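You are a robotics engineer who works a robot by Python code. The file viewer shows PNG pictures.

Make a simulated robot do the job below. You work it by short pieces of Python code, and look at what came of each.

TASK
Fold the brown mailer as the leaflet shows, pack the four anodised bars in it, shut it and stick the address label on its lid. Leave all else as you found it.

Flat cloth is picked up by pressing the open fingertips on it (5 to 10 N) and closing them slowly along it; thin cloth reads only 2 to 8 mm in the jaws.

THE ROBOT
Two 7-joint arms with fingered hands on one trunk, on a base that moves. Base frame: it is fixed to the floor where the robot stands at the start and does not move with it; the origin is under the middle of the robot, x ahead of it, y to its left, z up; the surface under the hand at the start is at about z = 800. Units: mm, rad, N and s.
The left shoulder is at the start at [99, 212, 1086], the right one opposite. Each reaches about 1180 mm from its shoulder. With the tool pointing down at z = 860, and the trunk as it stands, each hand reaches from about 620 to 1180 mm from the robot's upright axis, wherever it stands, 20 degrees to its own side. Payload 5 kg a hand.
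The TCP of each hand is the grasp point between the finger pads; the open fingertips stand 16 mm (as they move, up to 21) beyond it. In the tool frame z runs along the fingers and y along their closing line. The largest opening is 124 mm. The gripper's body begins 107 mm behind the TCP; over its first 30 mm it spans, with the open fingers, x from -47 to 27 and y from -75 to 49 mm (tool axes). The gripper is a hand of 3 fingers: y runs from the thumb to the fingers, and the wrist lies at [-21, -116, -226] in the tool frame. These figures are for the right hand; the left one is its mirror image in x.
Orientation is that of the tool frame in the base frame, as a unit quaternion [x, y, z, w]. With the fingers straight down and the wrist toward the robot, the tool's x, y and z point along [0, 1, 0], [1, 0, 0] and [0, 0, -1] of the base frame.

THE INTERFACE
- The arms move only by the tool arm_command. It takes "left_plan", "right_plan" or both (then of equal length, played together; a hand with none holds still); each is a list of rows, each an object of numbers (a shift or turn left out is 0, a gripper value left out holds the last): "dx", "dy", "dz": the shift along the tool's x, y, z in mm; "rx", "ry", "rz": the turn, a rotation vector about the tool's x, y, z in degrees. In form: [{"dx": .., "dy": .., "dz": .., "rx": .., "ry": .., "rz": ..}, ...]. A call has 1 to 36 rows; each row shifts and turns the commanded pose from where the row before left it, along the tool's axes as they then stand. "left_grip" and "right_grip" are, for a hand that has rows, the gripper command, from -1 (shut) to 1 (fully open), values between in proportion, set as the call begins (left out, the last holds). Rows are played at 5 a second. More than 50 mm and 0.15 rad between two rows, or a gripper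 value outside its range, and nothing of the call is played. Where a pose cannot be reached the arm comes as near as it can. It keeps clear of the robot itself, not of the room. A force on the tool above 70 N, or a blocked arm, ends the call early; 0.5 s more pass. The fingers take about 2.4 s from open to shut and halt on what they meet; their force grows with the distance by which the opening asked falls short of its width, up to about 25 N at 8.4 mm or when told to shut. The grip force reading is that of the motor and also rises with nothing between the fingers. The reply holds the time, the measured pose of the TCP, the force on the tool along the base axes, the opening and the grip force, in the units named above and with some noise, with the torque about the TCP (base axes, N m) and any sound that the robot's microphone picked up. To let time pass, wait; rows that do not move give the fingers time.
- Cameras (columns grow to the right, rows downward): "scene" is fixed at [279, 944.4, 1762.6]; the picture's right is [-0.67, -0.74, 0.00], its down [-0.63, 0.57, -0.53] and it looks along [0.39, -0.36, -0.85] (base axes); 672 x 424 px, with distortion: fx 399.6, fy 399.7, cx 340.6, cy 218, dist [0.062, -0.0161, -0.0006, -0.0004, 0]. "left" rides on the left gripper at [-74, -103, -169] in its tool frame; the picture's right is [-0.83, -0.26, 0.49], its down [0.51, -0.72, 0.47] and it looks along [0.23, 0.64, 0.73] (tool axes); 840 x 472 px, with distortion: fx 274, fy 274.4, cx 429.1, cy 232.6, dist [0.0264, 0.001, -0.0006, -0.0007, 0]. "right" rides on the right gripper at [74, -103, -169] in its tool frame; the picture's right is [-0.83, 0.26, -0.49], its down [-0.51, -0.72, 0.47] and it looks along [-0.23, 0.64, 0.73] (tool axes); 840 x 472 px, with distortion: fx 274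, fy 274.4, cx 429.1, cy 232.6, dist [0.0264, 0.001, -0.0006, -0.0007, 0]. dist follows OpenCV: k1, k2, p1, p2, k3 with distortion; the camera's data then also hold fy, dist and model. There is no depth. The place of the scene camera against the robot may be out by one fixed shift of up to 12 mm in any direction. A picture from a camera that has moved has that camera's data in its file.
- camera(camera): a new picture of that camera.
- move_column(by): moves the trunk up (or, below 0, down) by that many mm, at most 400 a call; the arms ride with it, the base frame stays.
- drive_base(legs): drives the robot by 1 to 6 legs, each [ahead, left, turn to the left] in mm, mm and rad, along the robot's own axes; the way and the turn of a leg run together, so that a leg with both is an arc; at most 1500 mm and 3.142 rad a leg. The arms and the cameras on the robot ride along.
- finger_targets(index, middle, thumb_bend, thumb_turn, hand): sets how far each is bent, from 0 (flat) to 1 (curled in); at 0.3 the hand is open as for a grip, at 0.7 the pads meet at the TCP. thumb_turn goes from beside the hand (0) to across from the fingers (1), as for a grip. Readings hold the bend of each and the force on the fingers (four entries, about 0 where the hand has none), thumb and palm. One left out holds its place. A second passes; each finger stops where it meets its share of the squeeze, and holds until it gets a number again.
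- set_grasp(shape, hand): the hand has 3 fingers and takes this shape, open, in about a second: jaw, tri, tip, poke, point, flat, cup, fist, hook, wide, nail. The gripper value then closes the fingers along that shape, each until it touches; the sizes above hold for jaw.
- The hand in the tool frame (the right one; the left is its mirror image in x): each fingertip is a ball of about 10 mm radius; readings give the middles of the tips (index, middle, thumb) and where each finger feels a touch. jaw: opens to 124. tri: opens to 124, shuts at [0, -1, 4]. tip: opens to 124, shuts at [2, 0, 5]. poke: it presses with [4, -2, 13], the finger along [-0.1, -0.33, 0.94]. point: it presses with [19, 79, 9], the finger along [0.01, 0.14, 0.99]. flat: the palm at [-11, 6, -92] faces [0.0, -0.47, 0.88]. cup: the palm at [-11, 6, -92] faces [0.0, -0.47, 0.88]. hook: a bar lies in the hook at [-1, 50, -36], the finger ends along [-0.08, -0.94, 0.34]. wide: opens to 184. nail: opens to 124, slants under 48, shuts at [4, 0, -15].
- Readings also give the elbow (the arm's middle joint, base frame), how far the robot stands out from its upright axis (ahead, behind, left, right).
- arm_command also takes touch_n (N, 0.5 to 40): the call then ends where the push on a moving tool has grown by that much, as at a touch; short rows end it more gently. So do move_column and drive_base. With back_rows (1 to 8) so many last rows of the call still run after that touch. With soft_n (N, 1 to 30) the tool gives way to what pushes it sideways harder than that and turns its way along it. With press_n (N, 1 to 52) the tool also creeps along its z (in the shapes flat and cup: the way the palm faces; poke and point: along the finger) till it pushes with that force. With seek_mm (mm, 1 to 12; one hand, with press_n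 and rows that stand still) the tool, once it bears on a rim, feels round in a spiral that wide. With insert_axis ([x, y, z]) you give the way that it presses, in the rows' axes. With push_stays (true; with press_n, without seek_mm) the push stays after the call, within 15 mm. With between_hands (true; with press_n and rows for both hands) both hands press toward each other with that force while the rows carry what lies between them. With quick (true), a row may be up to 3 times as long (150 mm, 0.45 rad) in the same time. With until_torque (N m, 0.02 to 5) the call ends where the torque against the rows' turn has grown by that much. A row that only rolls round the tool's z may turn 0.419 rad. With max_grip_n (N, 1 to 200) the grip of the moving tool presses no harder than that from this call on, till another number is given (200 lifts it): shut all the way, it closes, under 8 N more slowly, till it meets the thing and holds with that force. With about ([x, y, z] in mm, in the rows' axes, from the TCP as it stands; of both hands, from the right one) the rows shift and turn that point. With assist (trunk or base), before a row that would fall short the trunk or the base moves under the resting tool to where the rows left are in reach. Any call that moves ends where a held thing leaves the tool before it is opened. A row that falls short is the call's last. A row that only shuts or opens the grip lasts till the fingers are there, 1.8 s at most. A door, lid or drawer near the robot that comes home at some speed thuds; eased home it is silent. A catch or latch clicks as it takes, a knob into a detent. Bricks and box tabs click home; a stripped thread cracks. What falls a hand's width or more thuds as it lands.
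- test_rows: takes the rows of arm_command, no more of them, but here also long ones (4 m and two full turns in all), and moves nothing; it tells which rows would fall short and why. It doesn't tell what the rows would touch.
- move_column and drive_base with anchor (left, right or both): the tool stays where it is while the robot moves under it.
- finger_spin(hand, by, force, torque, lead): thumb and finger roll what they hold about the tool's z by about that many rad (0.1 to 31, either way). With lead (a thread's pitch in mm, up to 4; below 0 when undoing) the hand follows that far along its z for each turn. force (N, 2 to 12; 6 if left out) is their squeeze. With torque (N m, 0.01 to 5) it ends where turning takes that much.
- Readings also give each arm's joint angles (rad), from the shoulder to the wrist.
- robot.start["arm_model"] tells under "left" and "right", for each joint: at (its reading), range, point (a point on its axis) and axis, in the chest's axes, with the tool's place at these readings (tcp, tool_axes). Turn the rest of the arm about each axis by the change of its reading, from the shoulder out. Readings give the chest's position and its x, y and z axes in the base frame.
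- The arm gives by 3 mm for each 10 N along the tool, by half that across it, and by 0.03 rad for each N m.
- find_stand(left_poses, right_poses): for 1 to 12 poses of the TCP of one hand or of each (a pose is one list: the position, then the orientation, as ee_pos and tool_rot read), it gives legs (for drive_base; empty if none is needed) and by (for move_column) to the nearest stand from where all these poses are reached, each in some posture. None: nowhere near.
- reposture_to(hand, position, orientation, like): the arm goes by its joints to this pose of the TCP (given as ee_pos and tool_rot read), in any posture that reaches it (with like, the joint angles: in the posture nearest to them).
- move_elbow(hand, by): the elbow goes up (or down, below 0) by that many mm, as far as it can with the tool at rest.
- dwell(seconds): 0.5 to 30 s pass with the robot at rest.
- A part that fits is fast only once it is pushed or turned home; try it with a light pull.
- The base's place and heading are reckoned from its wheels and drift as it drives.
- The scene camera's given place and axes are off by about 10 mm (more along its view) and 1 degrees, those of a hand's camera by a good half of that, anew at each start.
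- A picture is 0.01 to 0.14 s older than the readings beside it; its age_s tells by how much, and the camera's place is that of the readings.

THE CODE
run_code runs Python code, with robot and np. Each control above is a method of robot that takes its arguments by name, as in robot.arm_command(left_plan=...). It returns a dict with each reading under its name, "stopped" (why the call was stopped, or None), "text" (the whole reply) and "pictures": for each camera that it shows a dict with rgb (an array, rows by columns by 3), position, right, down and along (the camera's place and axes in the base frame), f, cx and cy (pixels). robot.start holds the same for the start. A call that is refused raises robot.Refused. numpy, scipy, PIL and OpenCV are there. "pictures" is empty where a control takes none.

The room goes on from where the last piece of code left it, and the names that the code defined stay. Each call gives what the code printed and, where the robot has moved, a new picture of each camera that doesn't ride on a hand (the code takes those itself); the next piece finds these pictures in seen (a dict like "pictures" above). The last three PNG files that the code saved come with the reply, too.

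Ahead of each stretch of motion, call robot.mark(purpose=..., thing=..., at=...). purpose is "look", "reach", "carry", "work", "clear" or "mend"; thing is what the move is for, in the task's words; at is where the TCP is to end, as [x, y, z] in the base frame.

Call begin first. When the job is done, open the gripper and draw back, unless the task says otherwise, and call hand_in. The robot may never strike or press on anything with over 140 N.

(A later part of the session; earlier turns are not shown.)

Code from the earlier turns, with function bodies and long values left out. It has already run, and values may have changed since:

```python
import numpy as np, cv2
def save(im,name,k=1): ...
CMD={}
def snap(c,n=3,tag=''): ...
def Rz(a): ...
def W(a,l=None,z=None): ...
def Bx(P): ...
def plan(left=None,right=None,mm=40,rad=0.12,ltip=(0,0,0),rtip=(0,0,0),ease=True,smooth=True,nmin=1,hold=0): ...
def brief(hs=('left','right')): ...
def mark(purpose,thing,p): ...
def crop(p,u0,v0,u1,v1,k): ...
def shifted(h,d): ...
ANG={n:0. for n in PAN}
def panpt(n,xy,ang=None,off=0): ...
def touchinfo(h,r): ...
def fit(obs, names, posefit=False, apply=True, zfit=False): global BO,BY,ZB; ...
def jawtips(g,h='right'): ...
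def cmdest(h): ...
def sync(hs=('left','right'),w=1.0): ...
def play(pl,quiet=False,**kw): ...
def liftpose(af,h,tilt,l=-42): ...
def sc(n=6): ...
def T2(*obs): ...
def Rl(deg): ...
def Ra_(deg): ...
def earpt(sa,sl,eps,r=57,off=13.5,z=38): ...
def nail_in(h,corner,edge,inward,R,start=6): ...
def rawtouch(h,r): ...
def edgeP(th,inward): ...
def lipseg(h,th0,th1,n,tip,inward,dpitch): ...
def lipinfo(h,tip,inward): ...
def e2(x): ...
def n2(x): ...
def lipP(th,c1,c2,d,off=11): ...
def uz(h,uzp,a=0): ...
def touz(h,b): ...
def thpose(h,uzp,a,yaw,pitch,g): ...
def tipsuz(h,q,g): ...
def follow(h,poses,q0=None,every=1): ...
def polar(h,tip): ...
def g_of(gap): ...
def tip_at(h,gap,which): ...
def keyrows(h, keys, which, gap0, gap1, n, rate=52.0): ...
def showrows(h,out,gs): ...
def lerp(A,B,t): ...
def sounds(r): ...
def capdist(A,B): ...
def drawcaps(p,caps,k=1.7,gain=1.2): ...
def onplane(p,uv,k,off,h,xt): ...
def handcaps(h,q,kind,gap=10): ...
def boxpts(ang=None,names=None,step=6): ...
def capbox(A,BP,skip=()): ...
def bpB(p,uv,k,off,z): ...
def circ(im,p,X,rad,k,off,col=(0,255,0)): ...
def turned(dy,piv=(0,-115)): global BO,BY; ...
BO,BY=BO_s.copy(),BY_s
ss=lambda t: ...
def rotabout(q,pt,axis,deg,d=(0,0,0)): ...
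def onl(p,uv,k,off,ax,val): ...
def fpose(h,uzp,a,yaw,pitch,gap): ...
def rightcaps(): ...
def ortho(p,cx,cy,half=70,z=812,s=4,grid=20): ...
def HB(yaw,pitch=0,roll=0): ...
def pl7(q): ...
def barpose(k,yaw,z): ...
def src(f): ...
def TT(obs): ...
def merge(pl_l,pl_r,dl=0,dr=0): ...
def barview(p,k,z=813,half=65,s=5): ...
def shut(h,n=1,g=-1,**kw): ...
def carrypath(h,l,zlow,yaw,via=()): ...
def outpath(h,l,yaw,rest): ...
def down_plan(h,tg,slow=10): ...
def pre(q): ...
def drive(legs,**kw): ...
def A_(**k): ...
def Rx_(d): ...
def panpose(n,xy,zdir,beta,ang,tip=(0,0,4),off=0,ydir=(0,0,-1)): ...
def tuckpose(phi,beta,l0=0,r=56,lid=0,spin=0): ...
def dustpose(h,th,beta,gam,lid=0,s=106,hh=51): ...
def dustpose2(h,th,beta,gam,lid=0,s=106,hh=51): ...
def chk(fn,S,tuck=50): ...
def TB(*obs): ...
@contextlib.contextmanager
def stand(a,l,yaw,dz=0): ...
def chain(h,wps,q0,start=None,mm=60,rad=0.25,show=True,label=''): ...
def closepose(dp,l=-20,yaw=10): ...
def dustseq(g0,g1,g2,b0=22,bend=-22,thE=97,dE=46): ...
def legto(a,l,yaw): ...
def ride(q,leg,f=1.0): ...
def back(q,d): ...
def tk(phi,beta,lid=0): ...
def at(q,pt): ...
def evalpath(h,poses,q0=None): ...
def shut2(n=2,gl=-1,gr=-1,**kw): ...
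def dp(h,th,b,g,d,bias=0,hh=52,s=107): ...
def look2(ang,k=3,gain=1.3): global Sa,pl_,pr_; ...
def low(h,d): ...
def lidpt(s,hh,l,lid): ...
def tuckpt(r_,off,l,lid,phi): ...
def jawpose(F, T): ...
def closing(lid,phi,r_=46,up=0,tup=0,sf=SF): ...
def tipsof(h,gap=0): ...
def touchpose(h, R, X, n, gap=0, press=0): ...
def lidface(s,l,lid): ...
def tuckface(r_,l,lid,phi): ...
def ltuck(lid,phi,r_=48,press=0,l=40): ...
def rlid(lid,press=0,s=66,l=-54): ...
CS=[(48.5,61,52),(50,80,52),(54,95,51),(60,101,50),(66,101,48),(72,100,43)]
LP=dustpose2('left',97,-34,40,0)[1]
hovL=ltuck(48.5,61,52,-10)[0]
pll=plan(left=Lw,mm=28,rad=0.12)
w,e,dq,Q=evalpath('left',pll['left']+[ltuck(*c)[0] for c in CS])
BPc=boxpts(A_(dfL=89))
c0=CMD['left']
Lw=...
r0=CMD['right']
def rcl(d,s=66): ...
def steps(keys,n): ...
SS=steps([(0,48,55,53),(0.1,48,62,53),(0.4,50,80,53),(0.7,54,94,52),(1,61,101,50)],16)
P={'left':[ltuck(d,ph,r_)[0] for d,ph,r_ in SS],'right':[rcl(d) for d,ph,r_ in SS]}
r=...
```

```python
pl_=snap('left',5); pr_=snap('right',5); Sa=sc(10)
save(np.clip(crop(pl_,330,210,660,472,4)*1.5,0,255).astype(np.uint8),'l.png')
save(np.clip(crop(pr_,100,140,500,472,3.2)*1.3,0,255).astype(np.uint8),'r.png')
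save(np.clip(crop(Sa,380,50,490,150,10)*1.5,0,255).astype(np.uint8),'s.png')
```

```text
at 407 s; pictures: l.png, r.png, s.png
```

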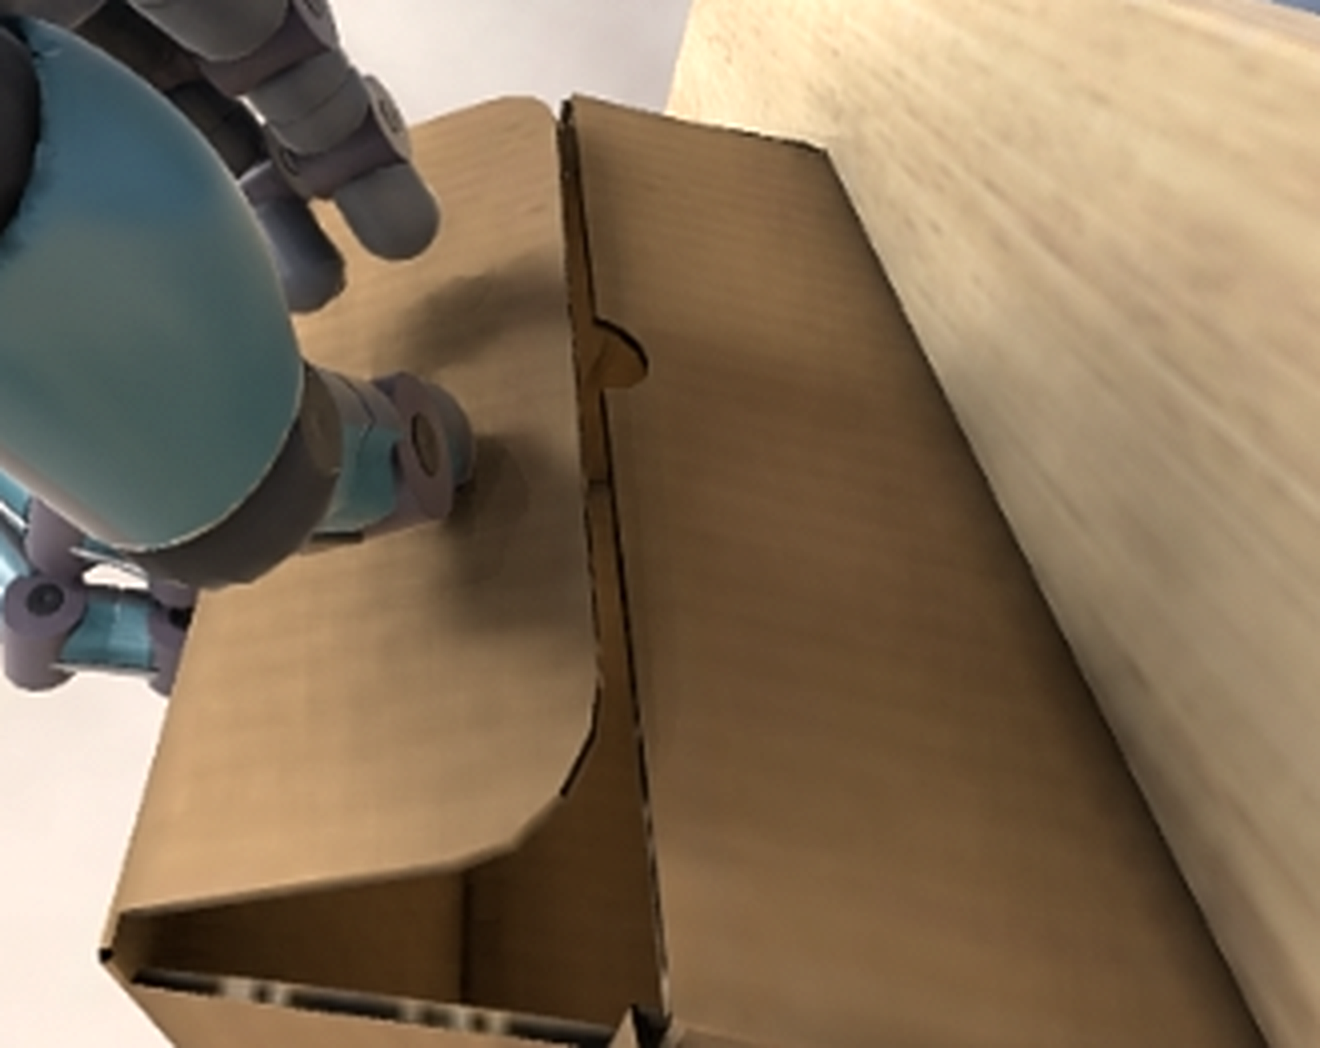

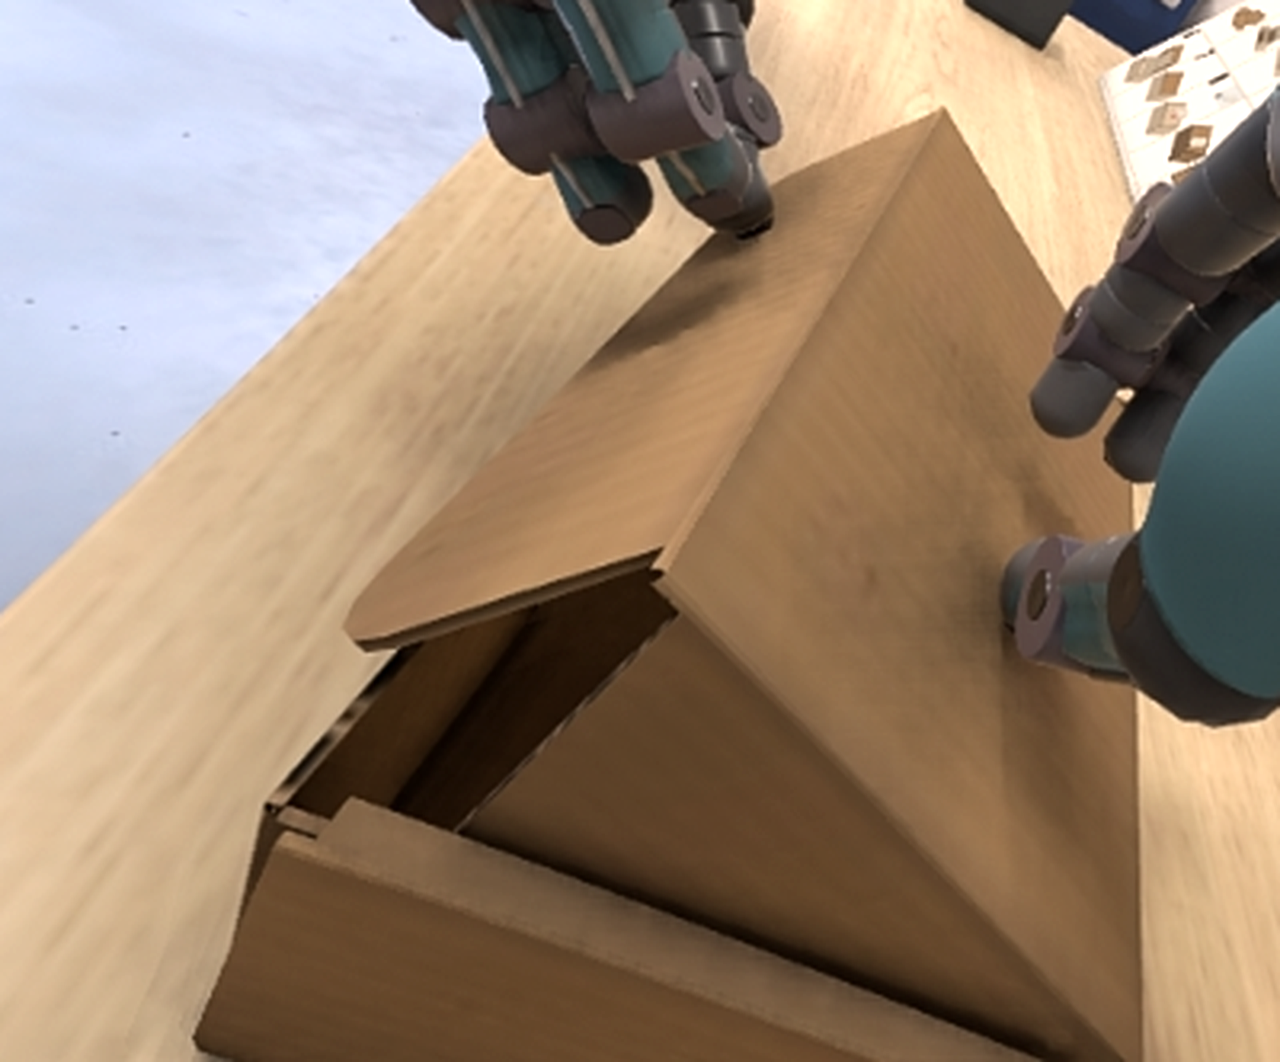

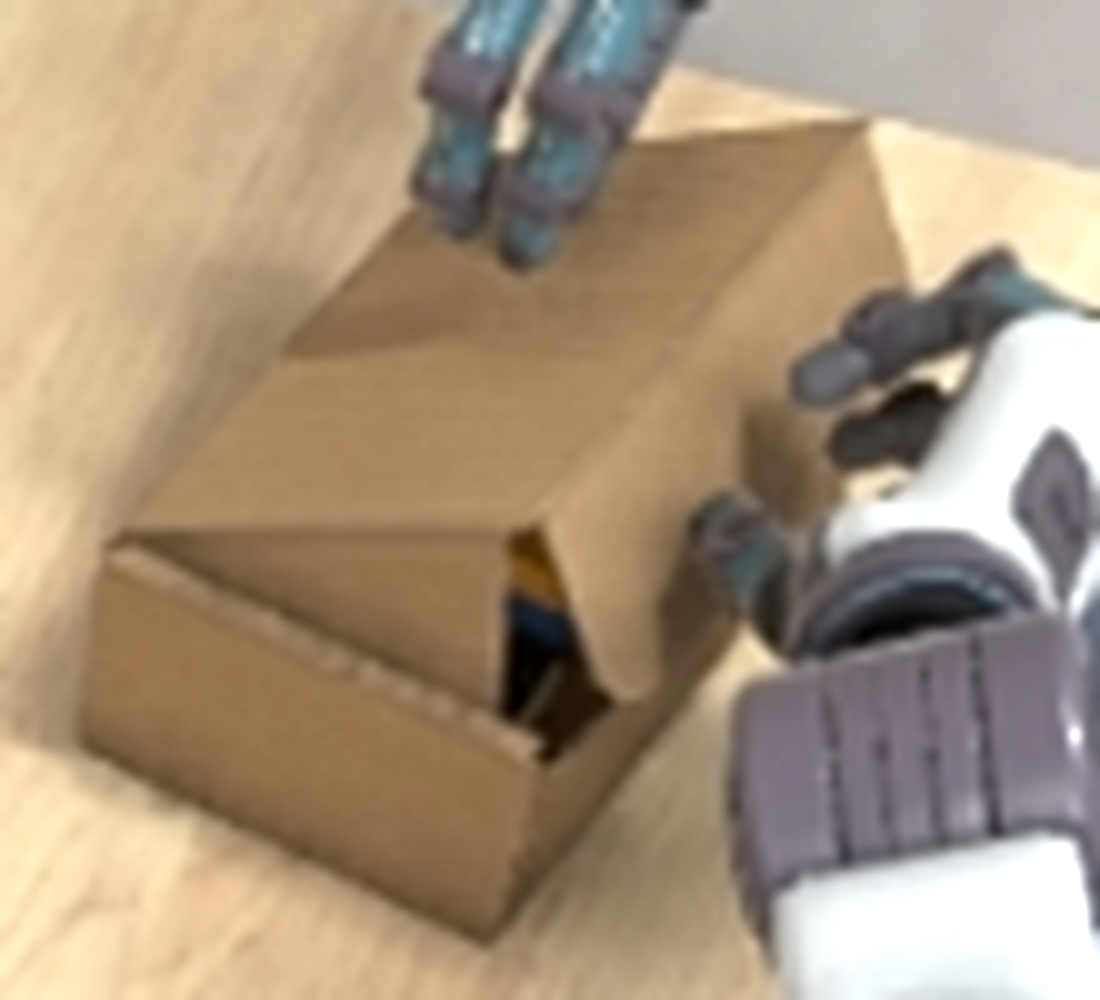

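```python
oL=(330,210); oR=(100,140); oS=(380,50)
obsL=[(pl_,'front',(-157,-116),(573,95),4,oL),(pl_,'base',(-76.5,-118),(827,150),4,oL),(pl_,'front',(-157,116),(667,1035),4,oL),(pl_,'front',(-157,11),(604,389),4,oL),(pl_,'front',(-157,-11),(596,320),4,oL),(pl_,'lid',(308,107.5),(103,955),4,oL),(pl_,'tuck',(382,88),(597,695),4,oL),(pl_,'tuck',(367,103),(512,848),4,oL),(pl_,'tuck',(382,-88),(556,120),4,oL)]
obsR=[(pr_,'front',(-157,-116),(270,805),3.2,oR),(pr_,'sideR',(-77.5,-199),(285,838),3.2,oR),(pr_,'sideR',(-77.5,-118),(197,1043),3.2,oR),(pr_,'lid',(308,-107.5),(657,573),3.2,oR),(pr_,'lid',(308,107.5),(945,108),3.2,oR),(pr_,'tuck',(378,-98),(348,628),3.2,oR),(pr_,'inR',(-74,-207),(352,802),3.2,oR)]
obsS=[(Sa,'sideL',(77.5,118),(80,738),10,oS),(Sa,'sideL',(-77.5,118),(487,945),10,oS),(Sa,'sideL',(77.5,199),(103,548),10,oS),(Sa,'lid',(308,107.5),(540,515),10,oS),(Sa,'lid',(308,-107.5),(868,120),10,oS),(Sa,'sideL',(-77.5,199),(537,765),10,oS)]
ANG.update(lid=62,tuck=92)
fit(obsL,['lid','tuck','front'],True,False); fit(obsR,['lid','tuck','front'],True,False); fit(obsS,['lid'],True,False); fit(obsL+obsR+obsS,['lid','tuck','front'],True,True)
print('tip',tuckpt(74,-1.2,0,ANG['lid'],ANG['tuck']).round(1),'front top',panpt('front',(-157,0),off=1.2).round(1),'hinge',panpt('lid',(158,0)).round(1)); brief()
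```

```text
{'lid': np.float64(65.0), 'tuck': np.float64(83.7), 'front': np.float64(88.0), 'da': np.float64(7.8), 'dl': np.float64(1.7), 'dyaw': np.float64(-1.9)} res [-0.3, 0.6, -0.1, -0.6, 3.0, -1.5, 0.3, 1.1, 0.3, 0.7, 0.6, -0.0, 1.5, 3.7, -2.8, -0.1, -0.9, -6.1]
{'lid': np.float64(64.2), 'tuck': np.float64(87.5), 'front': np.float64(86.8), 'da': np.float64(10.7), 'dl': np.float64(-2.6), 'dyaw': np.float64(-2.6)} res [-0.3, 3.0, 0.2, -2.3, -0.6, -1.2, 1.8, 0.7, 0.5, -0.3, -1.4, 6.4, 0.2, -5.0]
{'lid': np.float64(64.6), 'da': np.float64(13.0), 'dl': np.float64(-3.0), 'dyaw': np.float64(-3.1)} res [-0.0, 0.2, 0.3, -0.1, 0.2, 0.2, -1.6, 0.5, 0.3, -0.3, 0.2, -0.6]
{'lid': np.float64(64.6), 'tuck': np.float64(86.8), 'front': np.float64(86.8), 'da': np.float64(10.9), 'dl': np.float64(-2.4), 'dyaw': np.float64(-2.8)} res [-0.4, -0.5, -1.1, -0.8, 0.4, -5.2, -0.4, 0.4, -0.3, -0.1, 0.6, -2.2, -0.4, 8.1, -4.3, 2.4, -1.1, -2.9, 0.1, 2.1, 0.7, -3.2, -0.2, -2.1, 0.1, 0.8, 0.1, 0.2, -2.8, 5.8, 0.7, -5.8, 0.5, 0.7, 1.0, 0.3, 0.8, 0.8, -0.8, 1.0, 0.8, -0.0, 1.1, -0.2]
tip [-90.9   0.   91.5] front top [-79.8   0.   81.7] hinge [80.8  0.  82.7]
L t=407.4 tcp[-97.4  20.9 131.2] err[-0.5  1.   0.5] 0.2deg F[-2.5  0.3  1.8] gap 25.8 ff[0.0, 0.1, 0.1, 0.1, 3.5, 0.0]
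   tips[[-106.0, -2.4, 130.4], [-88.8, 1.9, 148.4], [-87.8, 40.9, 121.1]] q[1.098, 0.955, -0.85, 2.227, 1.475, -0.447, -1.262] elb[-479.  570.  171.]
R t=407.4 tcp[ 20.4 -30.5 144. ] err[-0.2  0.1 -0.5] 0.3deg F[0.7 0.9 0. ] gap 25.9 ff[0.0, 0.1, 0.0, 0.0, 0.4, 0.0]
   tips[[12.2, -7.0, 148.3], [35.7, -6.9, 148.1], [20.7, -51.1, 131.0]] q[2.169, 0.789, -1.897, 1.649, -0.482, 0.684, 1.81] elb[-249. -530.  426.]
at 407 s; pictures: none, as the robot has not moved
```

```python
ANG.update(tuck=86.0); d0=ANG['lid']
RP=CMD['right'][1]; LP=CMD['left'][1]
print('check',Bx(CMD['right'][0]).round(1),Bx(rlid(d0,s=68,l=-51)[0]).round(1),Bx(CMD['left'][0]).round(1),Bx(ltuck(d0,86,48,l=41)[0][0]).round(1))
w=[rlid(d0,-5,s=62,l=-42),rlid(d0,-6,s=35,l=0),rlid(d0,-3,s=20,l=15)]
print([Bx(q[0]).round(1) for q in w],[capdist(handcaps('left',CMD['left'],'jaw',26),handcaps('right',q,'jaw',26))[0] for q in w])
mark('mend','lid of the mailer, pinning the box that slid',rlid(d0,0,s=20,l=15)[0])
r=play(plan(right=w,mm=22,nmin=4),quiet=True); brief()
r=play(plan(right=[rlid(d0,7,s=20,l=15)],mm=1.5,ease=False),touch_n=7); touchinfo('right',r); brief(['left'])
look2(ANG)
```

```text
check [ 20.6 -30.6 144.5] [ 27.6 -30.9 140.4] [-96.9  20.  130.7] [-96.2  22.1 131. ]
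[array([ 35.3, -21.9, 142. ]), array([ 59.5,  20.1, 130. ]), array([ 71.3,  35.1, 120.3])] [94.8, 118.3, 130.5]
L t=409.0 tcp[-96.9  20.7 131.1] err[0.  0.8 0.4] 0.2deg F[-2.2  0.4  1.7] gap 25.4 ff[0.1, 0.0, 0.0, 0.0, 2.3, 0.0]
   tips[[-105.5, -2.5, 130.3], [-88.3, 1.7, 148.3], [-87.7, 41.1, 119.4]] q[1.1, 0.953, -0.85, 2.225, 1.475, -0.447, -1.262] elb[-480.  576.  171.]
R t=409.0 tcp[ 71.8  34.9 119.2] err[ 0.2 -0.2 -0.5] 0.2deg F[-0.4 -0.5  0.2] gap 26.0 ff[0.1, 0.0, 0.0, 0.0, 0.0, 0.1]
   tips[[63.6, 58.4, 123.5], [87.1, 58.4, 123.2], [72.1, 14.2, 106.2]] q[2.103, 0.614, -1.862, 1.456, -0.461, 0.693, 1.791] elb[-201. -464.  402.]
  >> left_touch: [-, -, [7.2, -25.6, 16.1]] | right_touch: [-, -, [3.6, -27.6, 15.5]]
  STOPPED: stopped in row 7 (right hand): the force on the tool changed by as much as was asked; the commanded pose now lies on the row's line, as far along as t
R t=410.9 tcp[ 69.3  33.8 118.3] err[ 2.7 -1.2  6.8] 0.1deg F[ 1.8 -0.1  2.2] gap 25.6 ff[0.0, 0.0, 0.0, 0.0, 2.7, 0.0]
   tips[[61.1, 57.4, 122.5], [84.6, 57.4, 122.3], [69.6, 13.2, 105.4]] q[2.103, 0.618, -1.866, 1.463, -0.468, 0.686, 1.791] elb[-204. -464.  404.]
  touch right 2 rel ball (box axes) [ -3.6   0.9 -11.8] at [66.  14.1 93.5]
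L t=410.9 tcp[-97.4  20.9 131.2] err[-0.5  1.   0.5] 0.2deg F[-2.9  0.7  2. ] gap 24.3 ff[0.0, 0.0, 0.0, 0.0, 3.1, 0.0]
   tips[[-106.0, -2.4, 130.4], [-88.7, 1.9, 148.4], [-88.2, 41.3, 119.4]] q[1.1, 0.955, -0.85, 2.225, 1.475, -0.447, -1.26] elb[-481.  571.  172.]
at 411 s; pictures: scene, h.png, s.png
```

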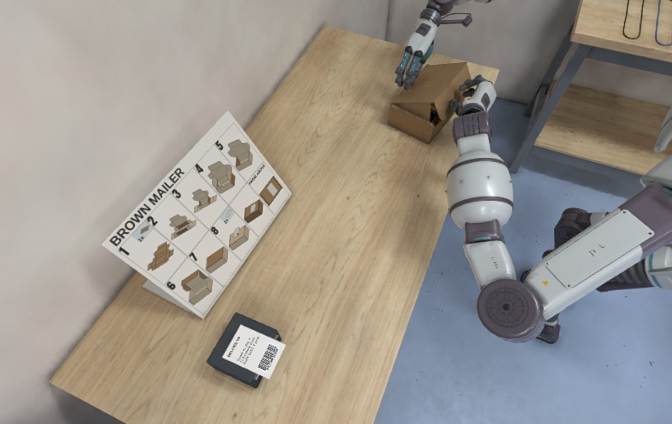

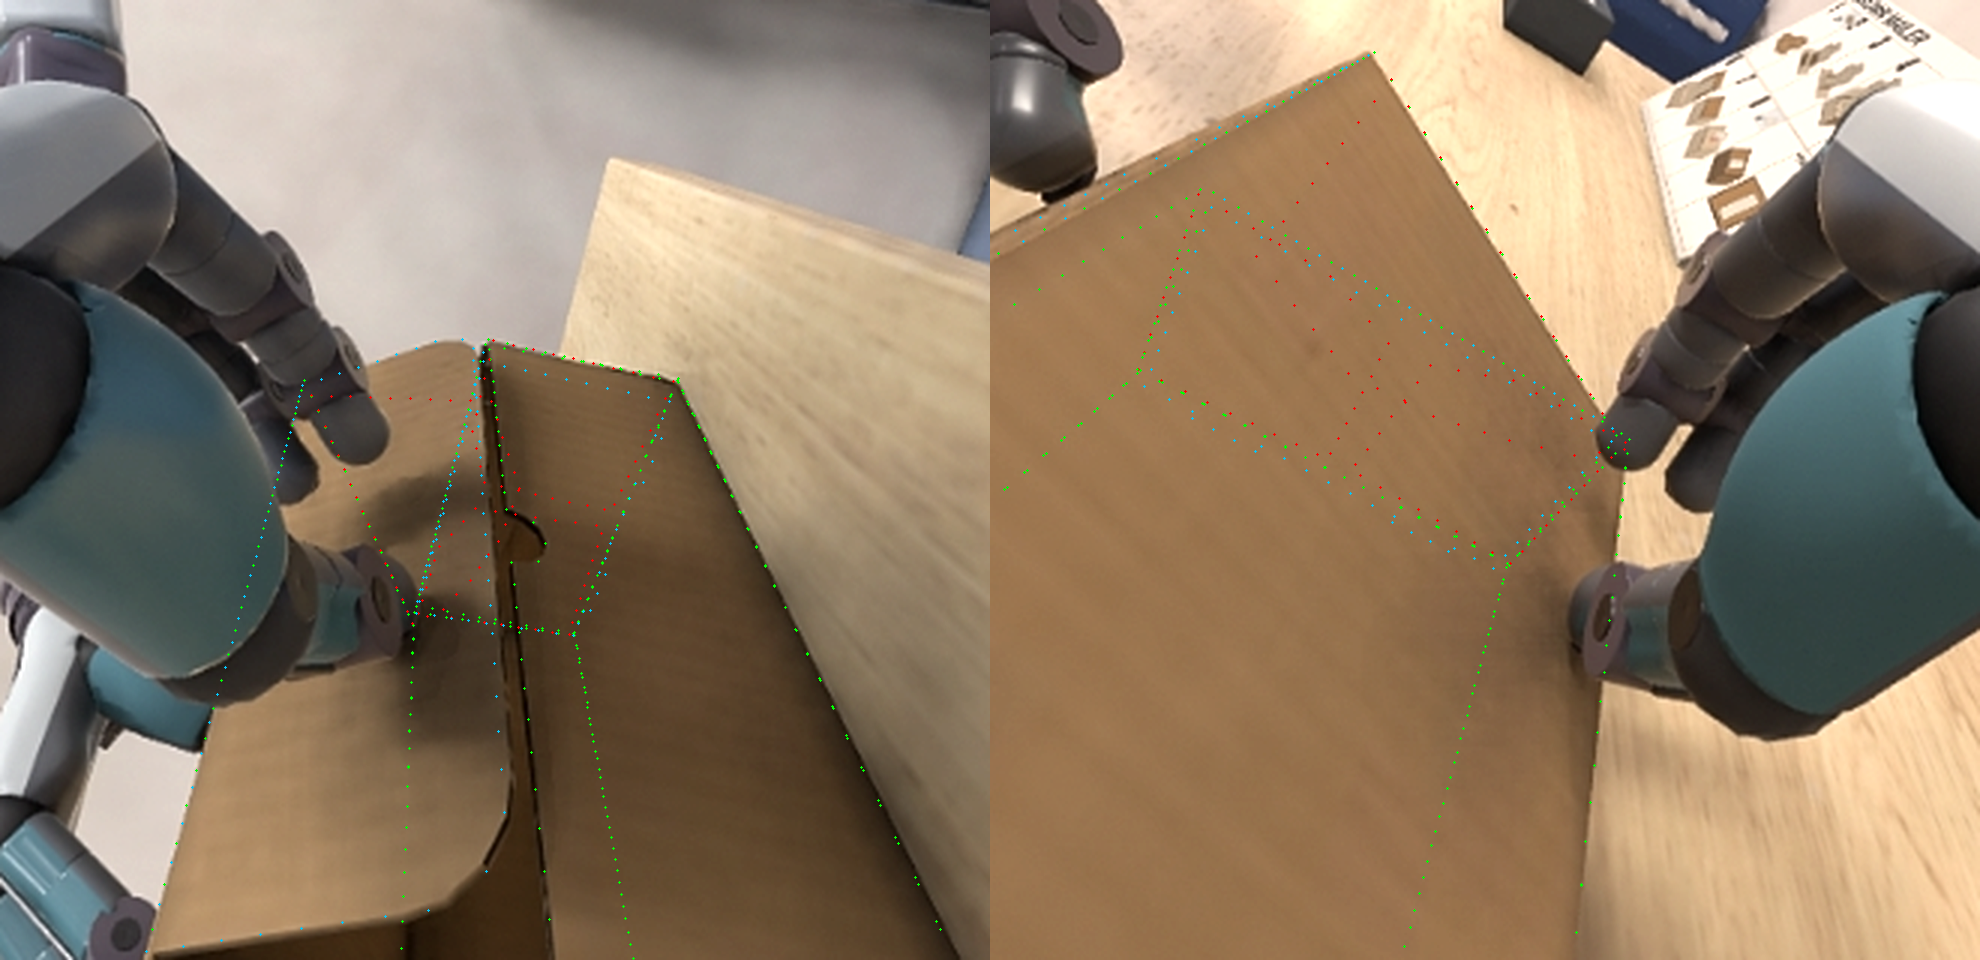

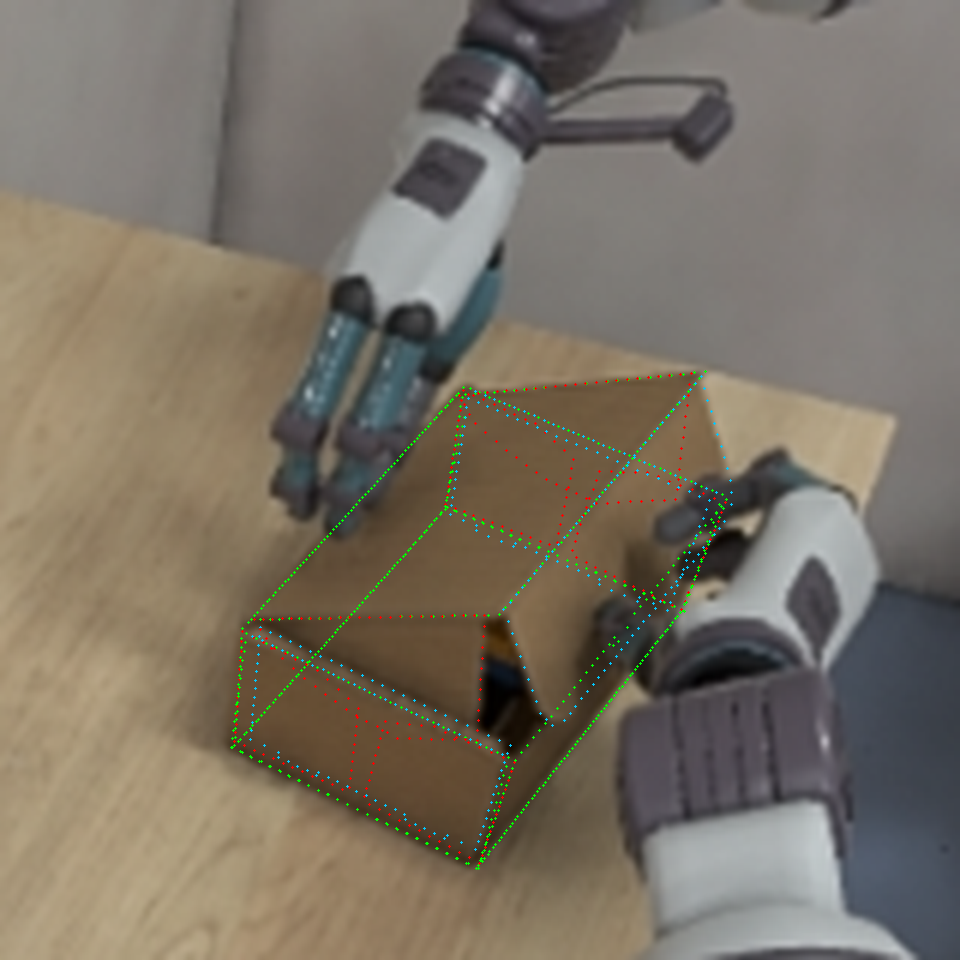

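```python
l0,r0=CMD['left'],CMD['right']; nl=lidface(20,15,d0)[1]
def lrel(d,ph,r_=47): return (l0[0]+ltuck(d,ph,r_,l=41)[0][0]-ltuck(d0,86,47,l=41)[0][0],l0[1])
def rrel(x): return (r0[0]-Rz(BY)@nl*x,r0[1])
n=10
P={'left':[lrel(d0-0.8*ss(min(1,max(0,(i-1)/(n-2)))),86+16*ss(min(1,max(0,(i-1)/(n-2))))) for i in range(1,n+1)],'right':[rrel(min(2.0,0.8*i)) for i in range(1,n+1)]}
print(Bx(P['left'][-1][0]).round(1))
mark('work','tuck flap of the mailer',P['left'][-1][0])
r=play(P); touchinfo('left',r); touchinfo('right',r)
look2(A_(tuck=101,lid=64))
save(np.clip(crop(pl_,330,210,660,472,4)*1.5,0,255).astype(np.uint8),'l.png')
```

```text
[-85.5  20.  124.3]
  >> left_touch: [-, -, [7.8, -26.2, 15.4]] | right_touch: [-, -, [3.2, -27.4, 16.0]]
L t=413.3 tcp[-88.3  20.3 124.8] err[-2.8  0.3  0.5] 0.2deg F[-4.2 -1.   0.7] gap 25.8 ff[0.0, 0.0, 0.0, 0.0, 4.0, 0.0]
   tips[[-96.9, -3.0, 124.0], [-79.7, 1.3, 142.0], [-79.6, 40.6, 114.6]] q[1.101, 0.939, -0.853, 2.196, 1.504, -0.45, -1.302] elb[-476.  566.  166.]
R t=413.3 tcp[ 69.4  34.  117.9] err[1.4 0.1 2. ] 0.3deg F[ 3.5 -1.   5.1] gap 26.9 ff[0.1, 0.0, 0.1, 0.1, 6.3, 0.0]
   tips[[61.1, 57.5, 122.1], [84.6, 57.6, 122.0], [69.5, 12.5, 106.8]] q[2.103, 0.616, -1.866, 1.461, -0.469, 0.686, 1.791] elb[-201. -460.  402.]
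  touch left 2 rel ball (box axes) [14.  -2.9 -2.6] at [-65.6  37.7 112. ]
  touch right 2 rel ball (box axes) [ -2.7   2.1 -14. ] at [66.7 14.6 92.7]
at 413 s; pictures: scene, h.png, s.png, l.png
```

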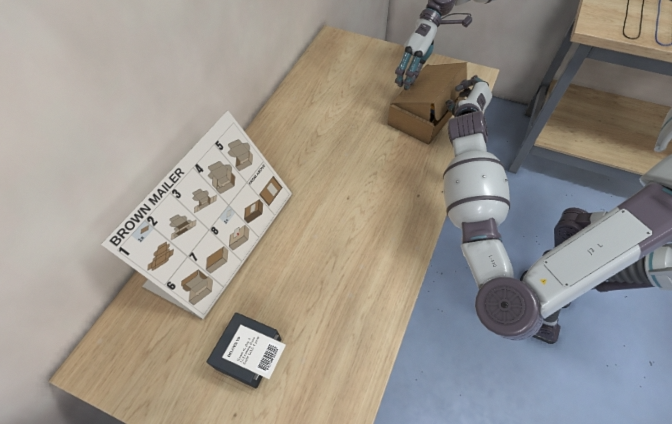

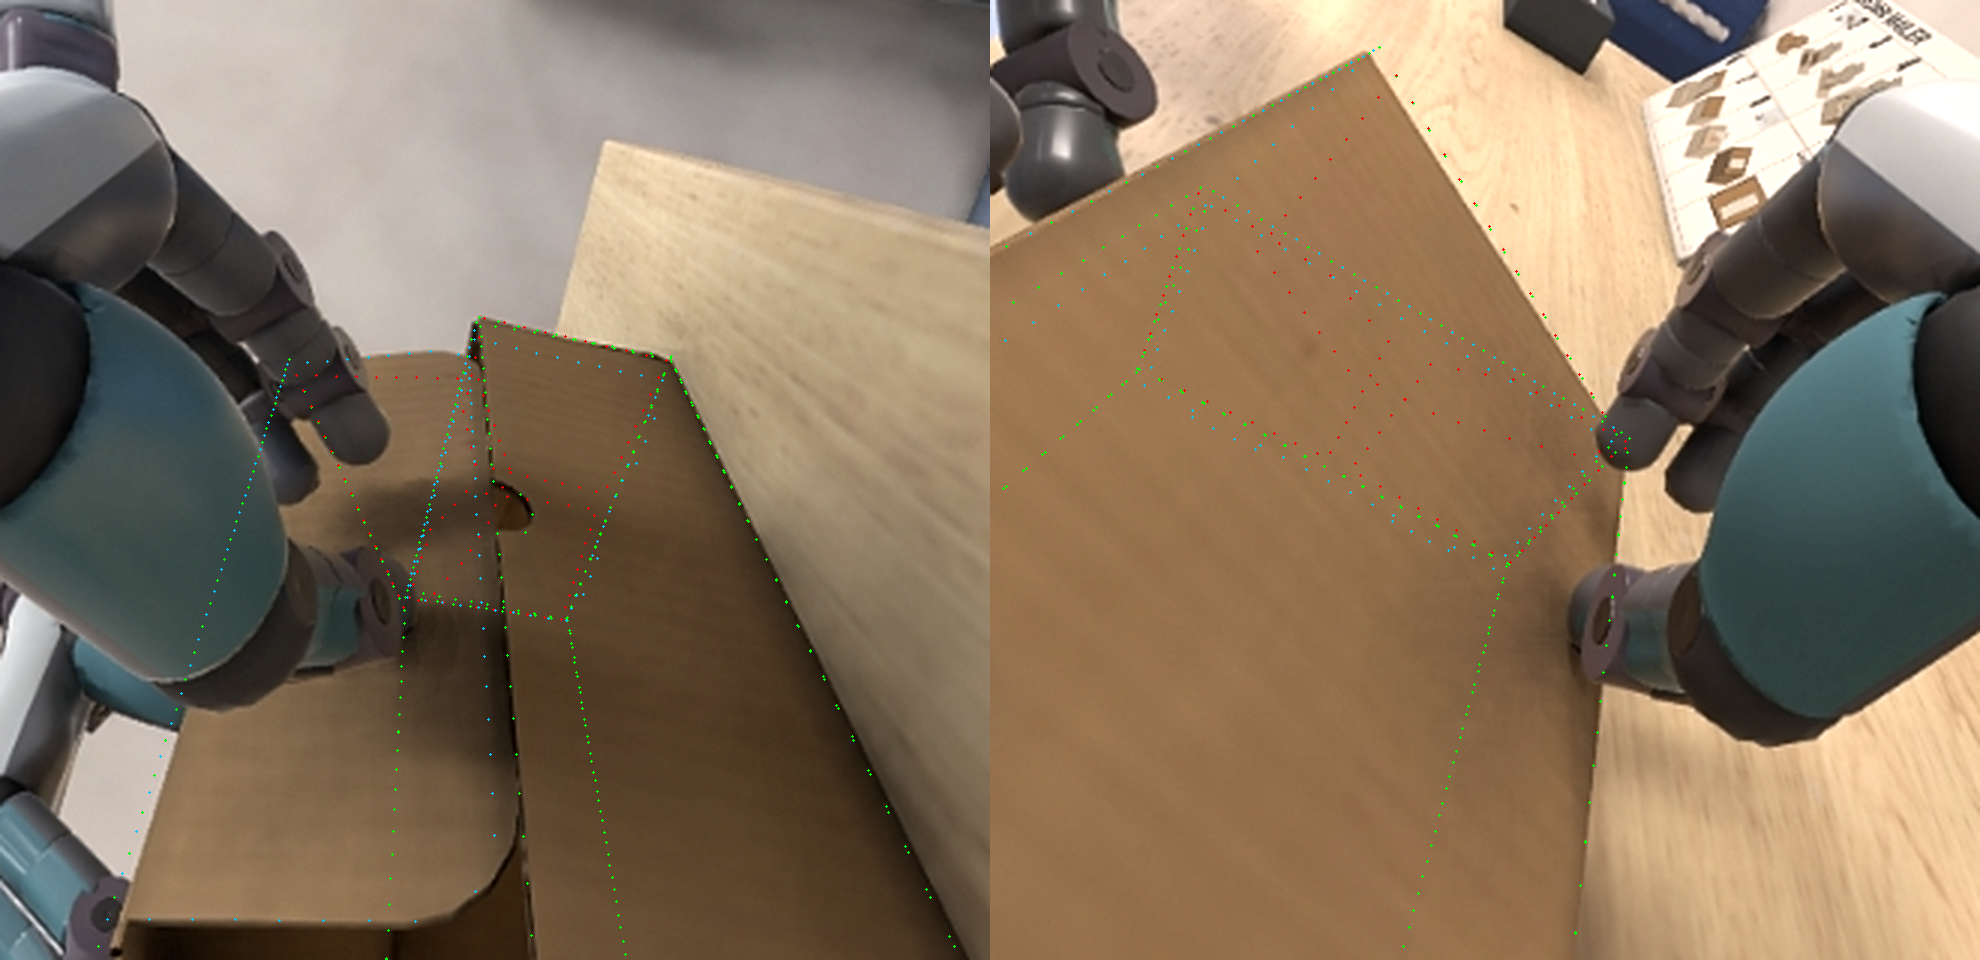

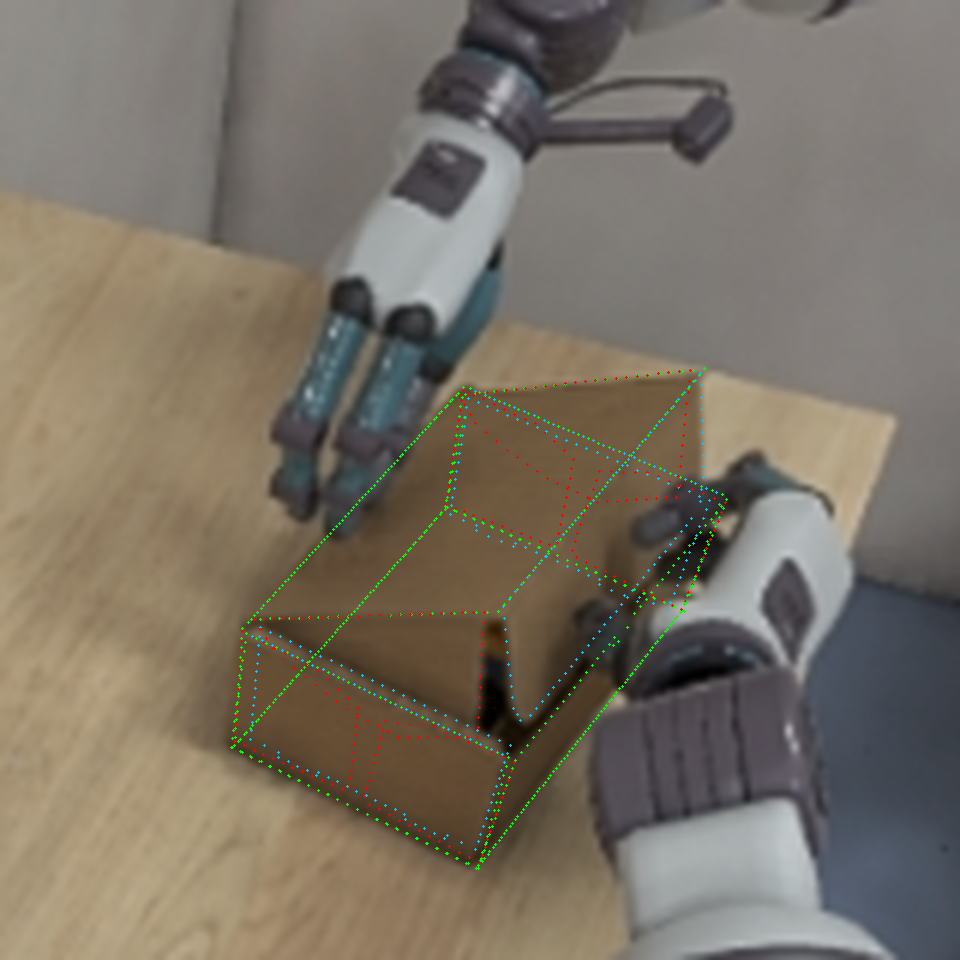

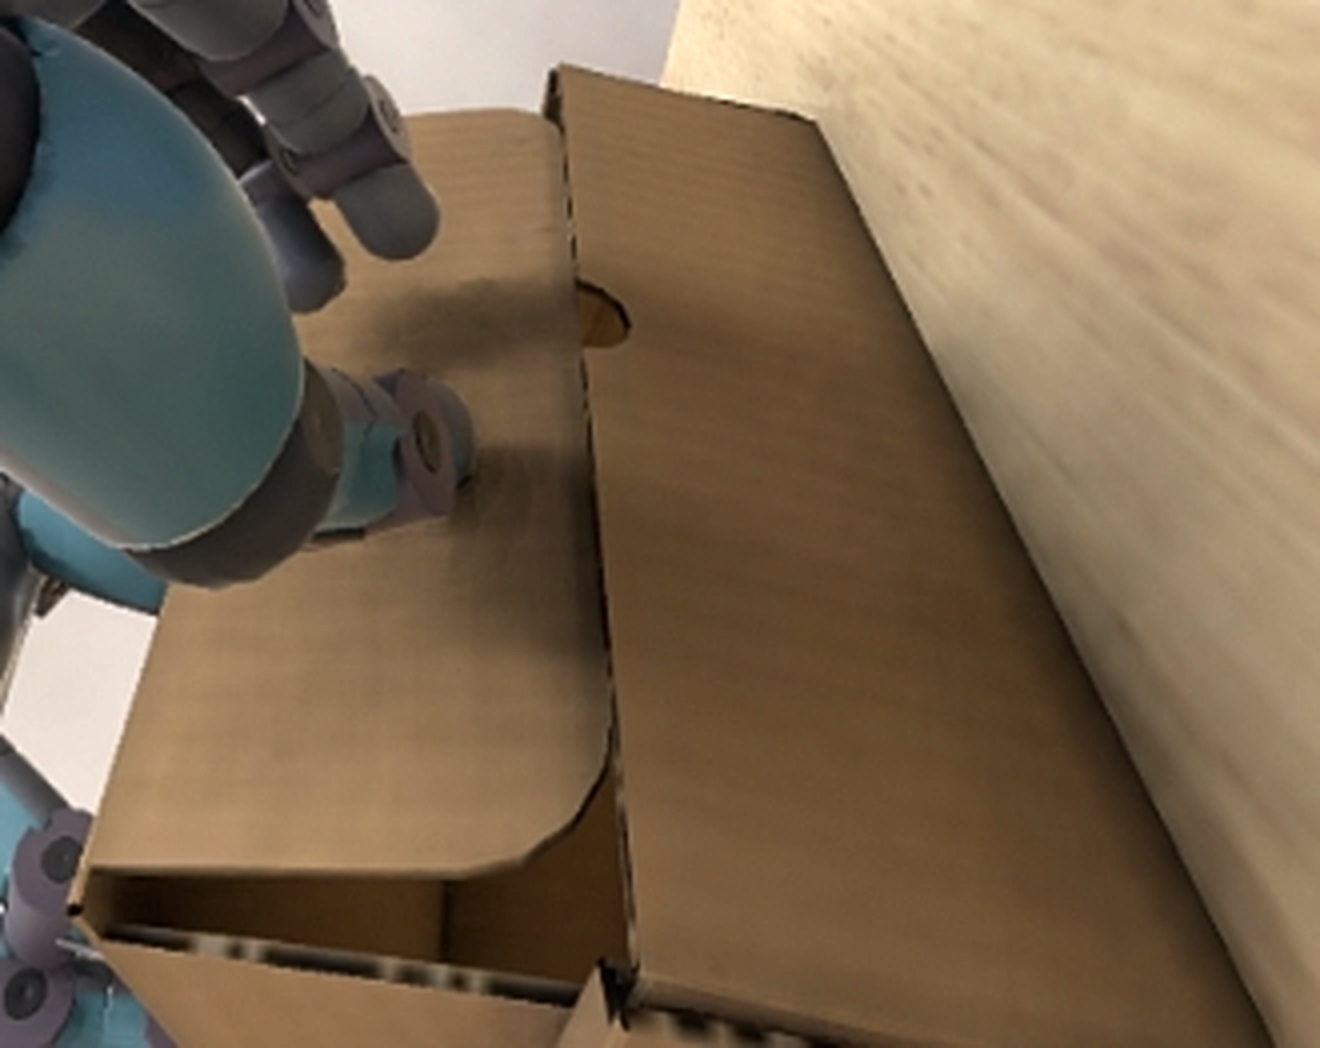

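```python
ANG.update(lid=65.5,tuck=100); d1=65.5
l0,r0=CMD['left'],CMD['right']
def lrel(d,ph,r_=47): return (l0[0]+ltuck(d,ph,r_,l=41)[0][0]-ltuck(d1,100,47,l=41)[0][0],l0[1])
n=8; f=[ss(i/n) for i in range(1,n+1)]
P={'left':[lrel(d1+7*x,100-1*x,47-2*x) for x in f],'right':[(r0[0]-Rz(BY)@lidface(20,15,d1+4)[1]*4.0*x,r0[1]) for x in f]}
print(Bx(P['left'][-1][0]).round(1),capbox(handcaps('left',P['left'][-1],'jaw',26),boxpts(ANG,['front'])))
mark('work','lid of the mailer, tuck going inside the front wall',P['left'][-1][0])
r=play(P); touchinfo('left',r); touchinfo('right',r)
look2(A_(tuck=99,lid=72))
save(np.clip(crop(pl_,330,170,660,472,3.6)*1.5,0,255).astype(np.uint8),'l.png')
```

```text
[-88.8  20.1 107.1] (2.5, (13, 'front'))
  >> left_touch: [-, -, [7.1, -26.0, 14.5]] | right_touch: [-, -, [5.1, -27.0, 15.6]]
L t=415.4 tcp[-90.5  21.2 107. ] err[-1.7  1.1 -0.1] 0.2deg F[-3.3 -1.1  0.3] gap 26.8 ff[0.0, 0.0, 0.0, 0.0, 2.8, 0.0]
   tips[[-99.0, -2.1, 106.2], [-81.8, 2.2, 124.2], [-82.9, 41.1, 95.2]] q[1.075, 0.935, -0.86, 2.182, 1.522, -0.435, -1.351] elb[-483.  565.  161.]
R t=415.4 tcp[ 68.1  35.1 115.5] err[1.2 0.9 3. ] 0.3deg F[4.5 0.4 7.9] gap 25.7 ff[0.0, 0.1, 0.0, 0.1, 8.7, 0.0]
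   tips[[59.8, 58.6, 119.6], [83.3, 58.6, 119.6], [68.2, 14.9, 104.4]] q[2.101, 0.62, -1.866, 1.468, -0.471, 0.681, 1.789] elb[-202. -465.  406.]
  touch left 2 rel ball (box axes) [14.  -2.4 -1. ] at [-68.9  38.8  94.2]
  touch right 2 rel ball (box axes) [ -4.7   1.  -13.5] at [63.5 15.9 90.8]
at 415 s; pictures: scene, h.png, s.png, l.png
```

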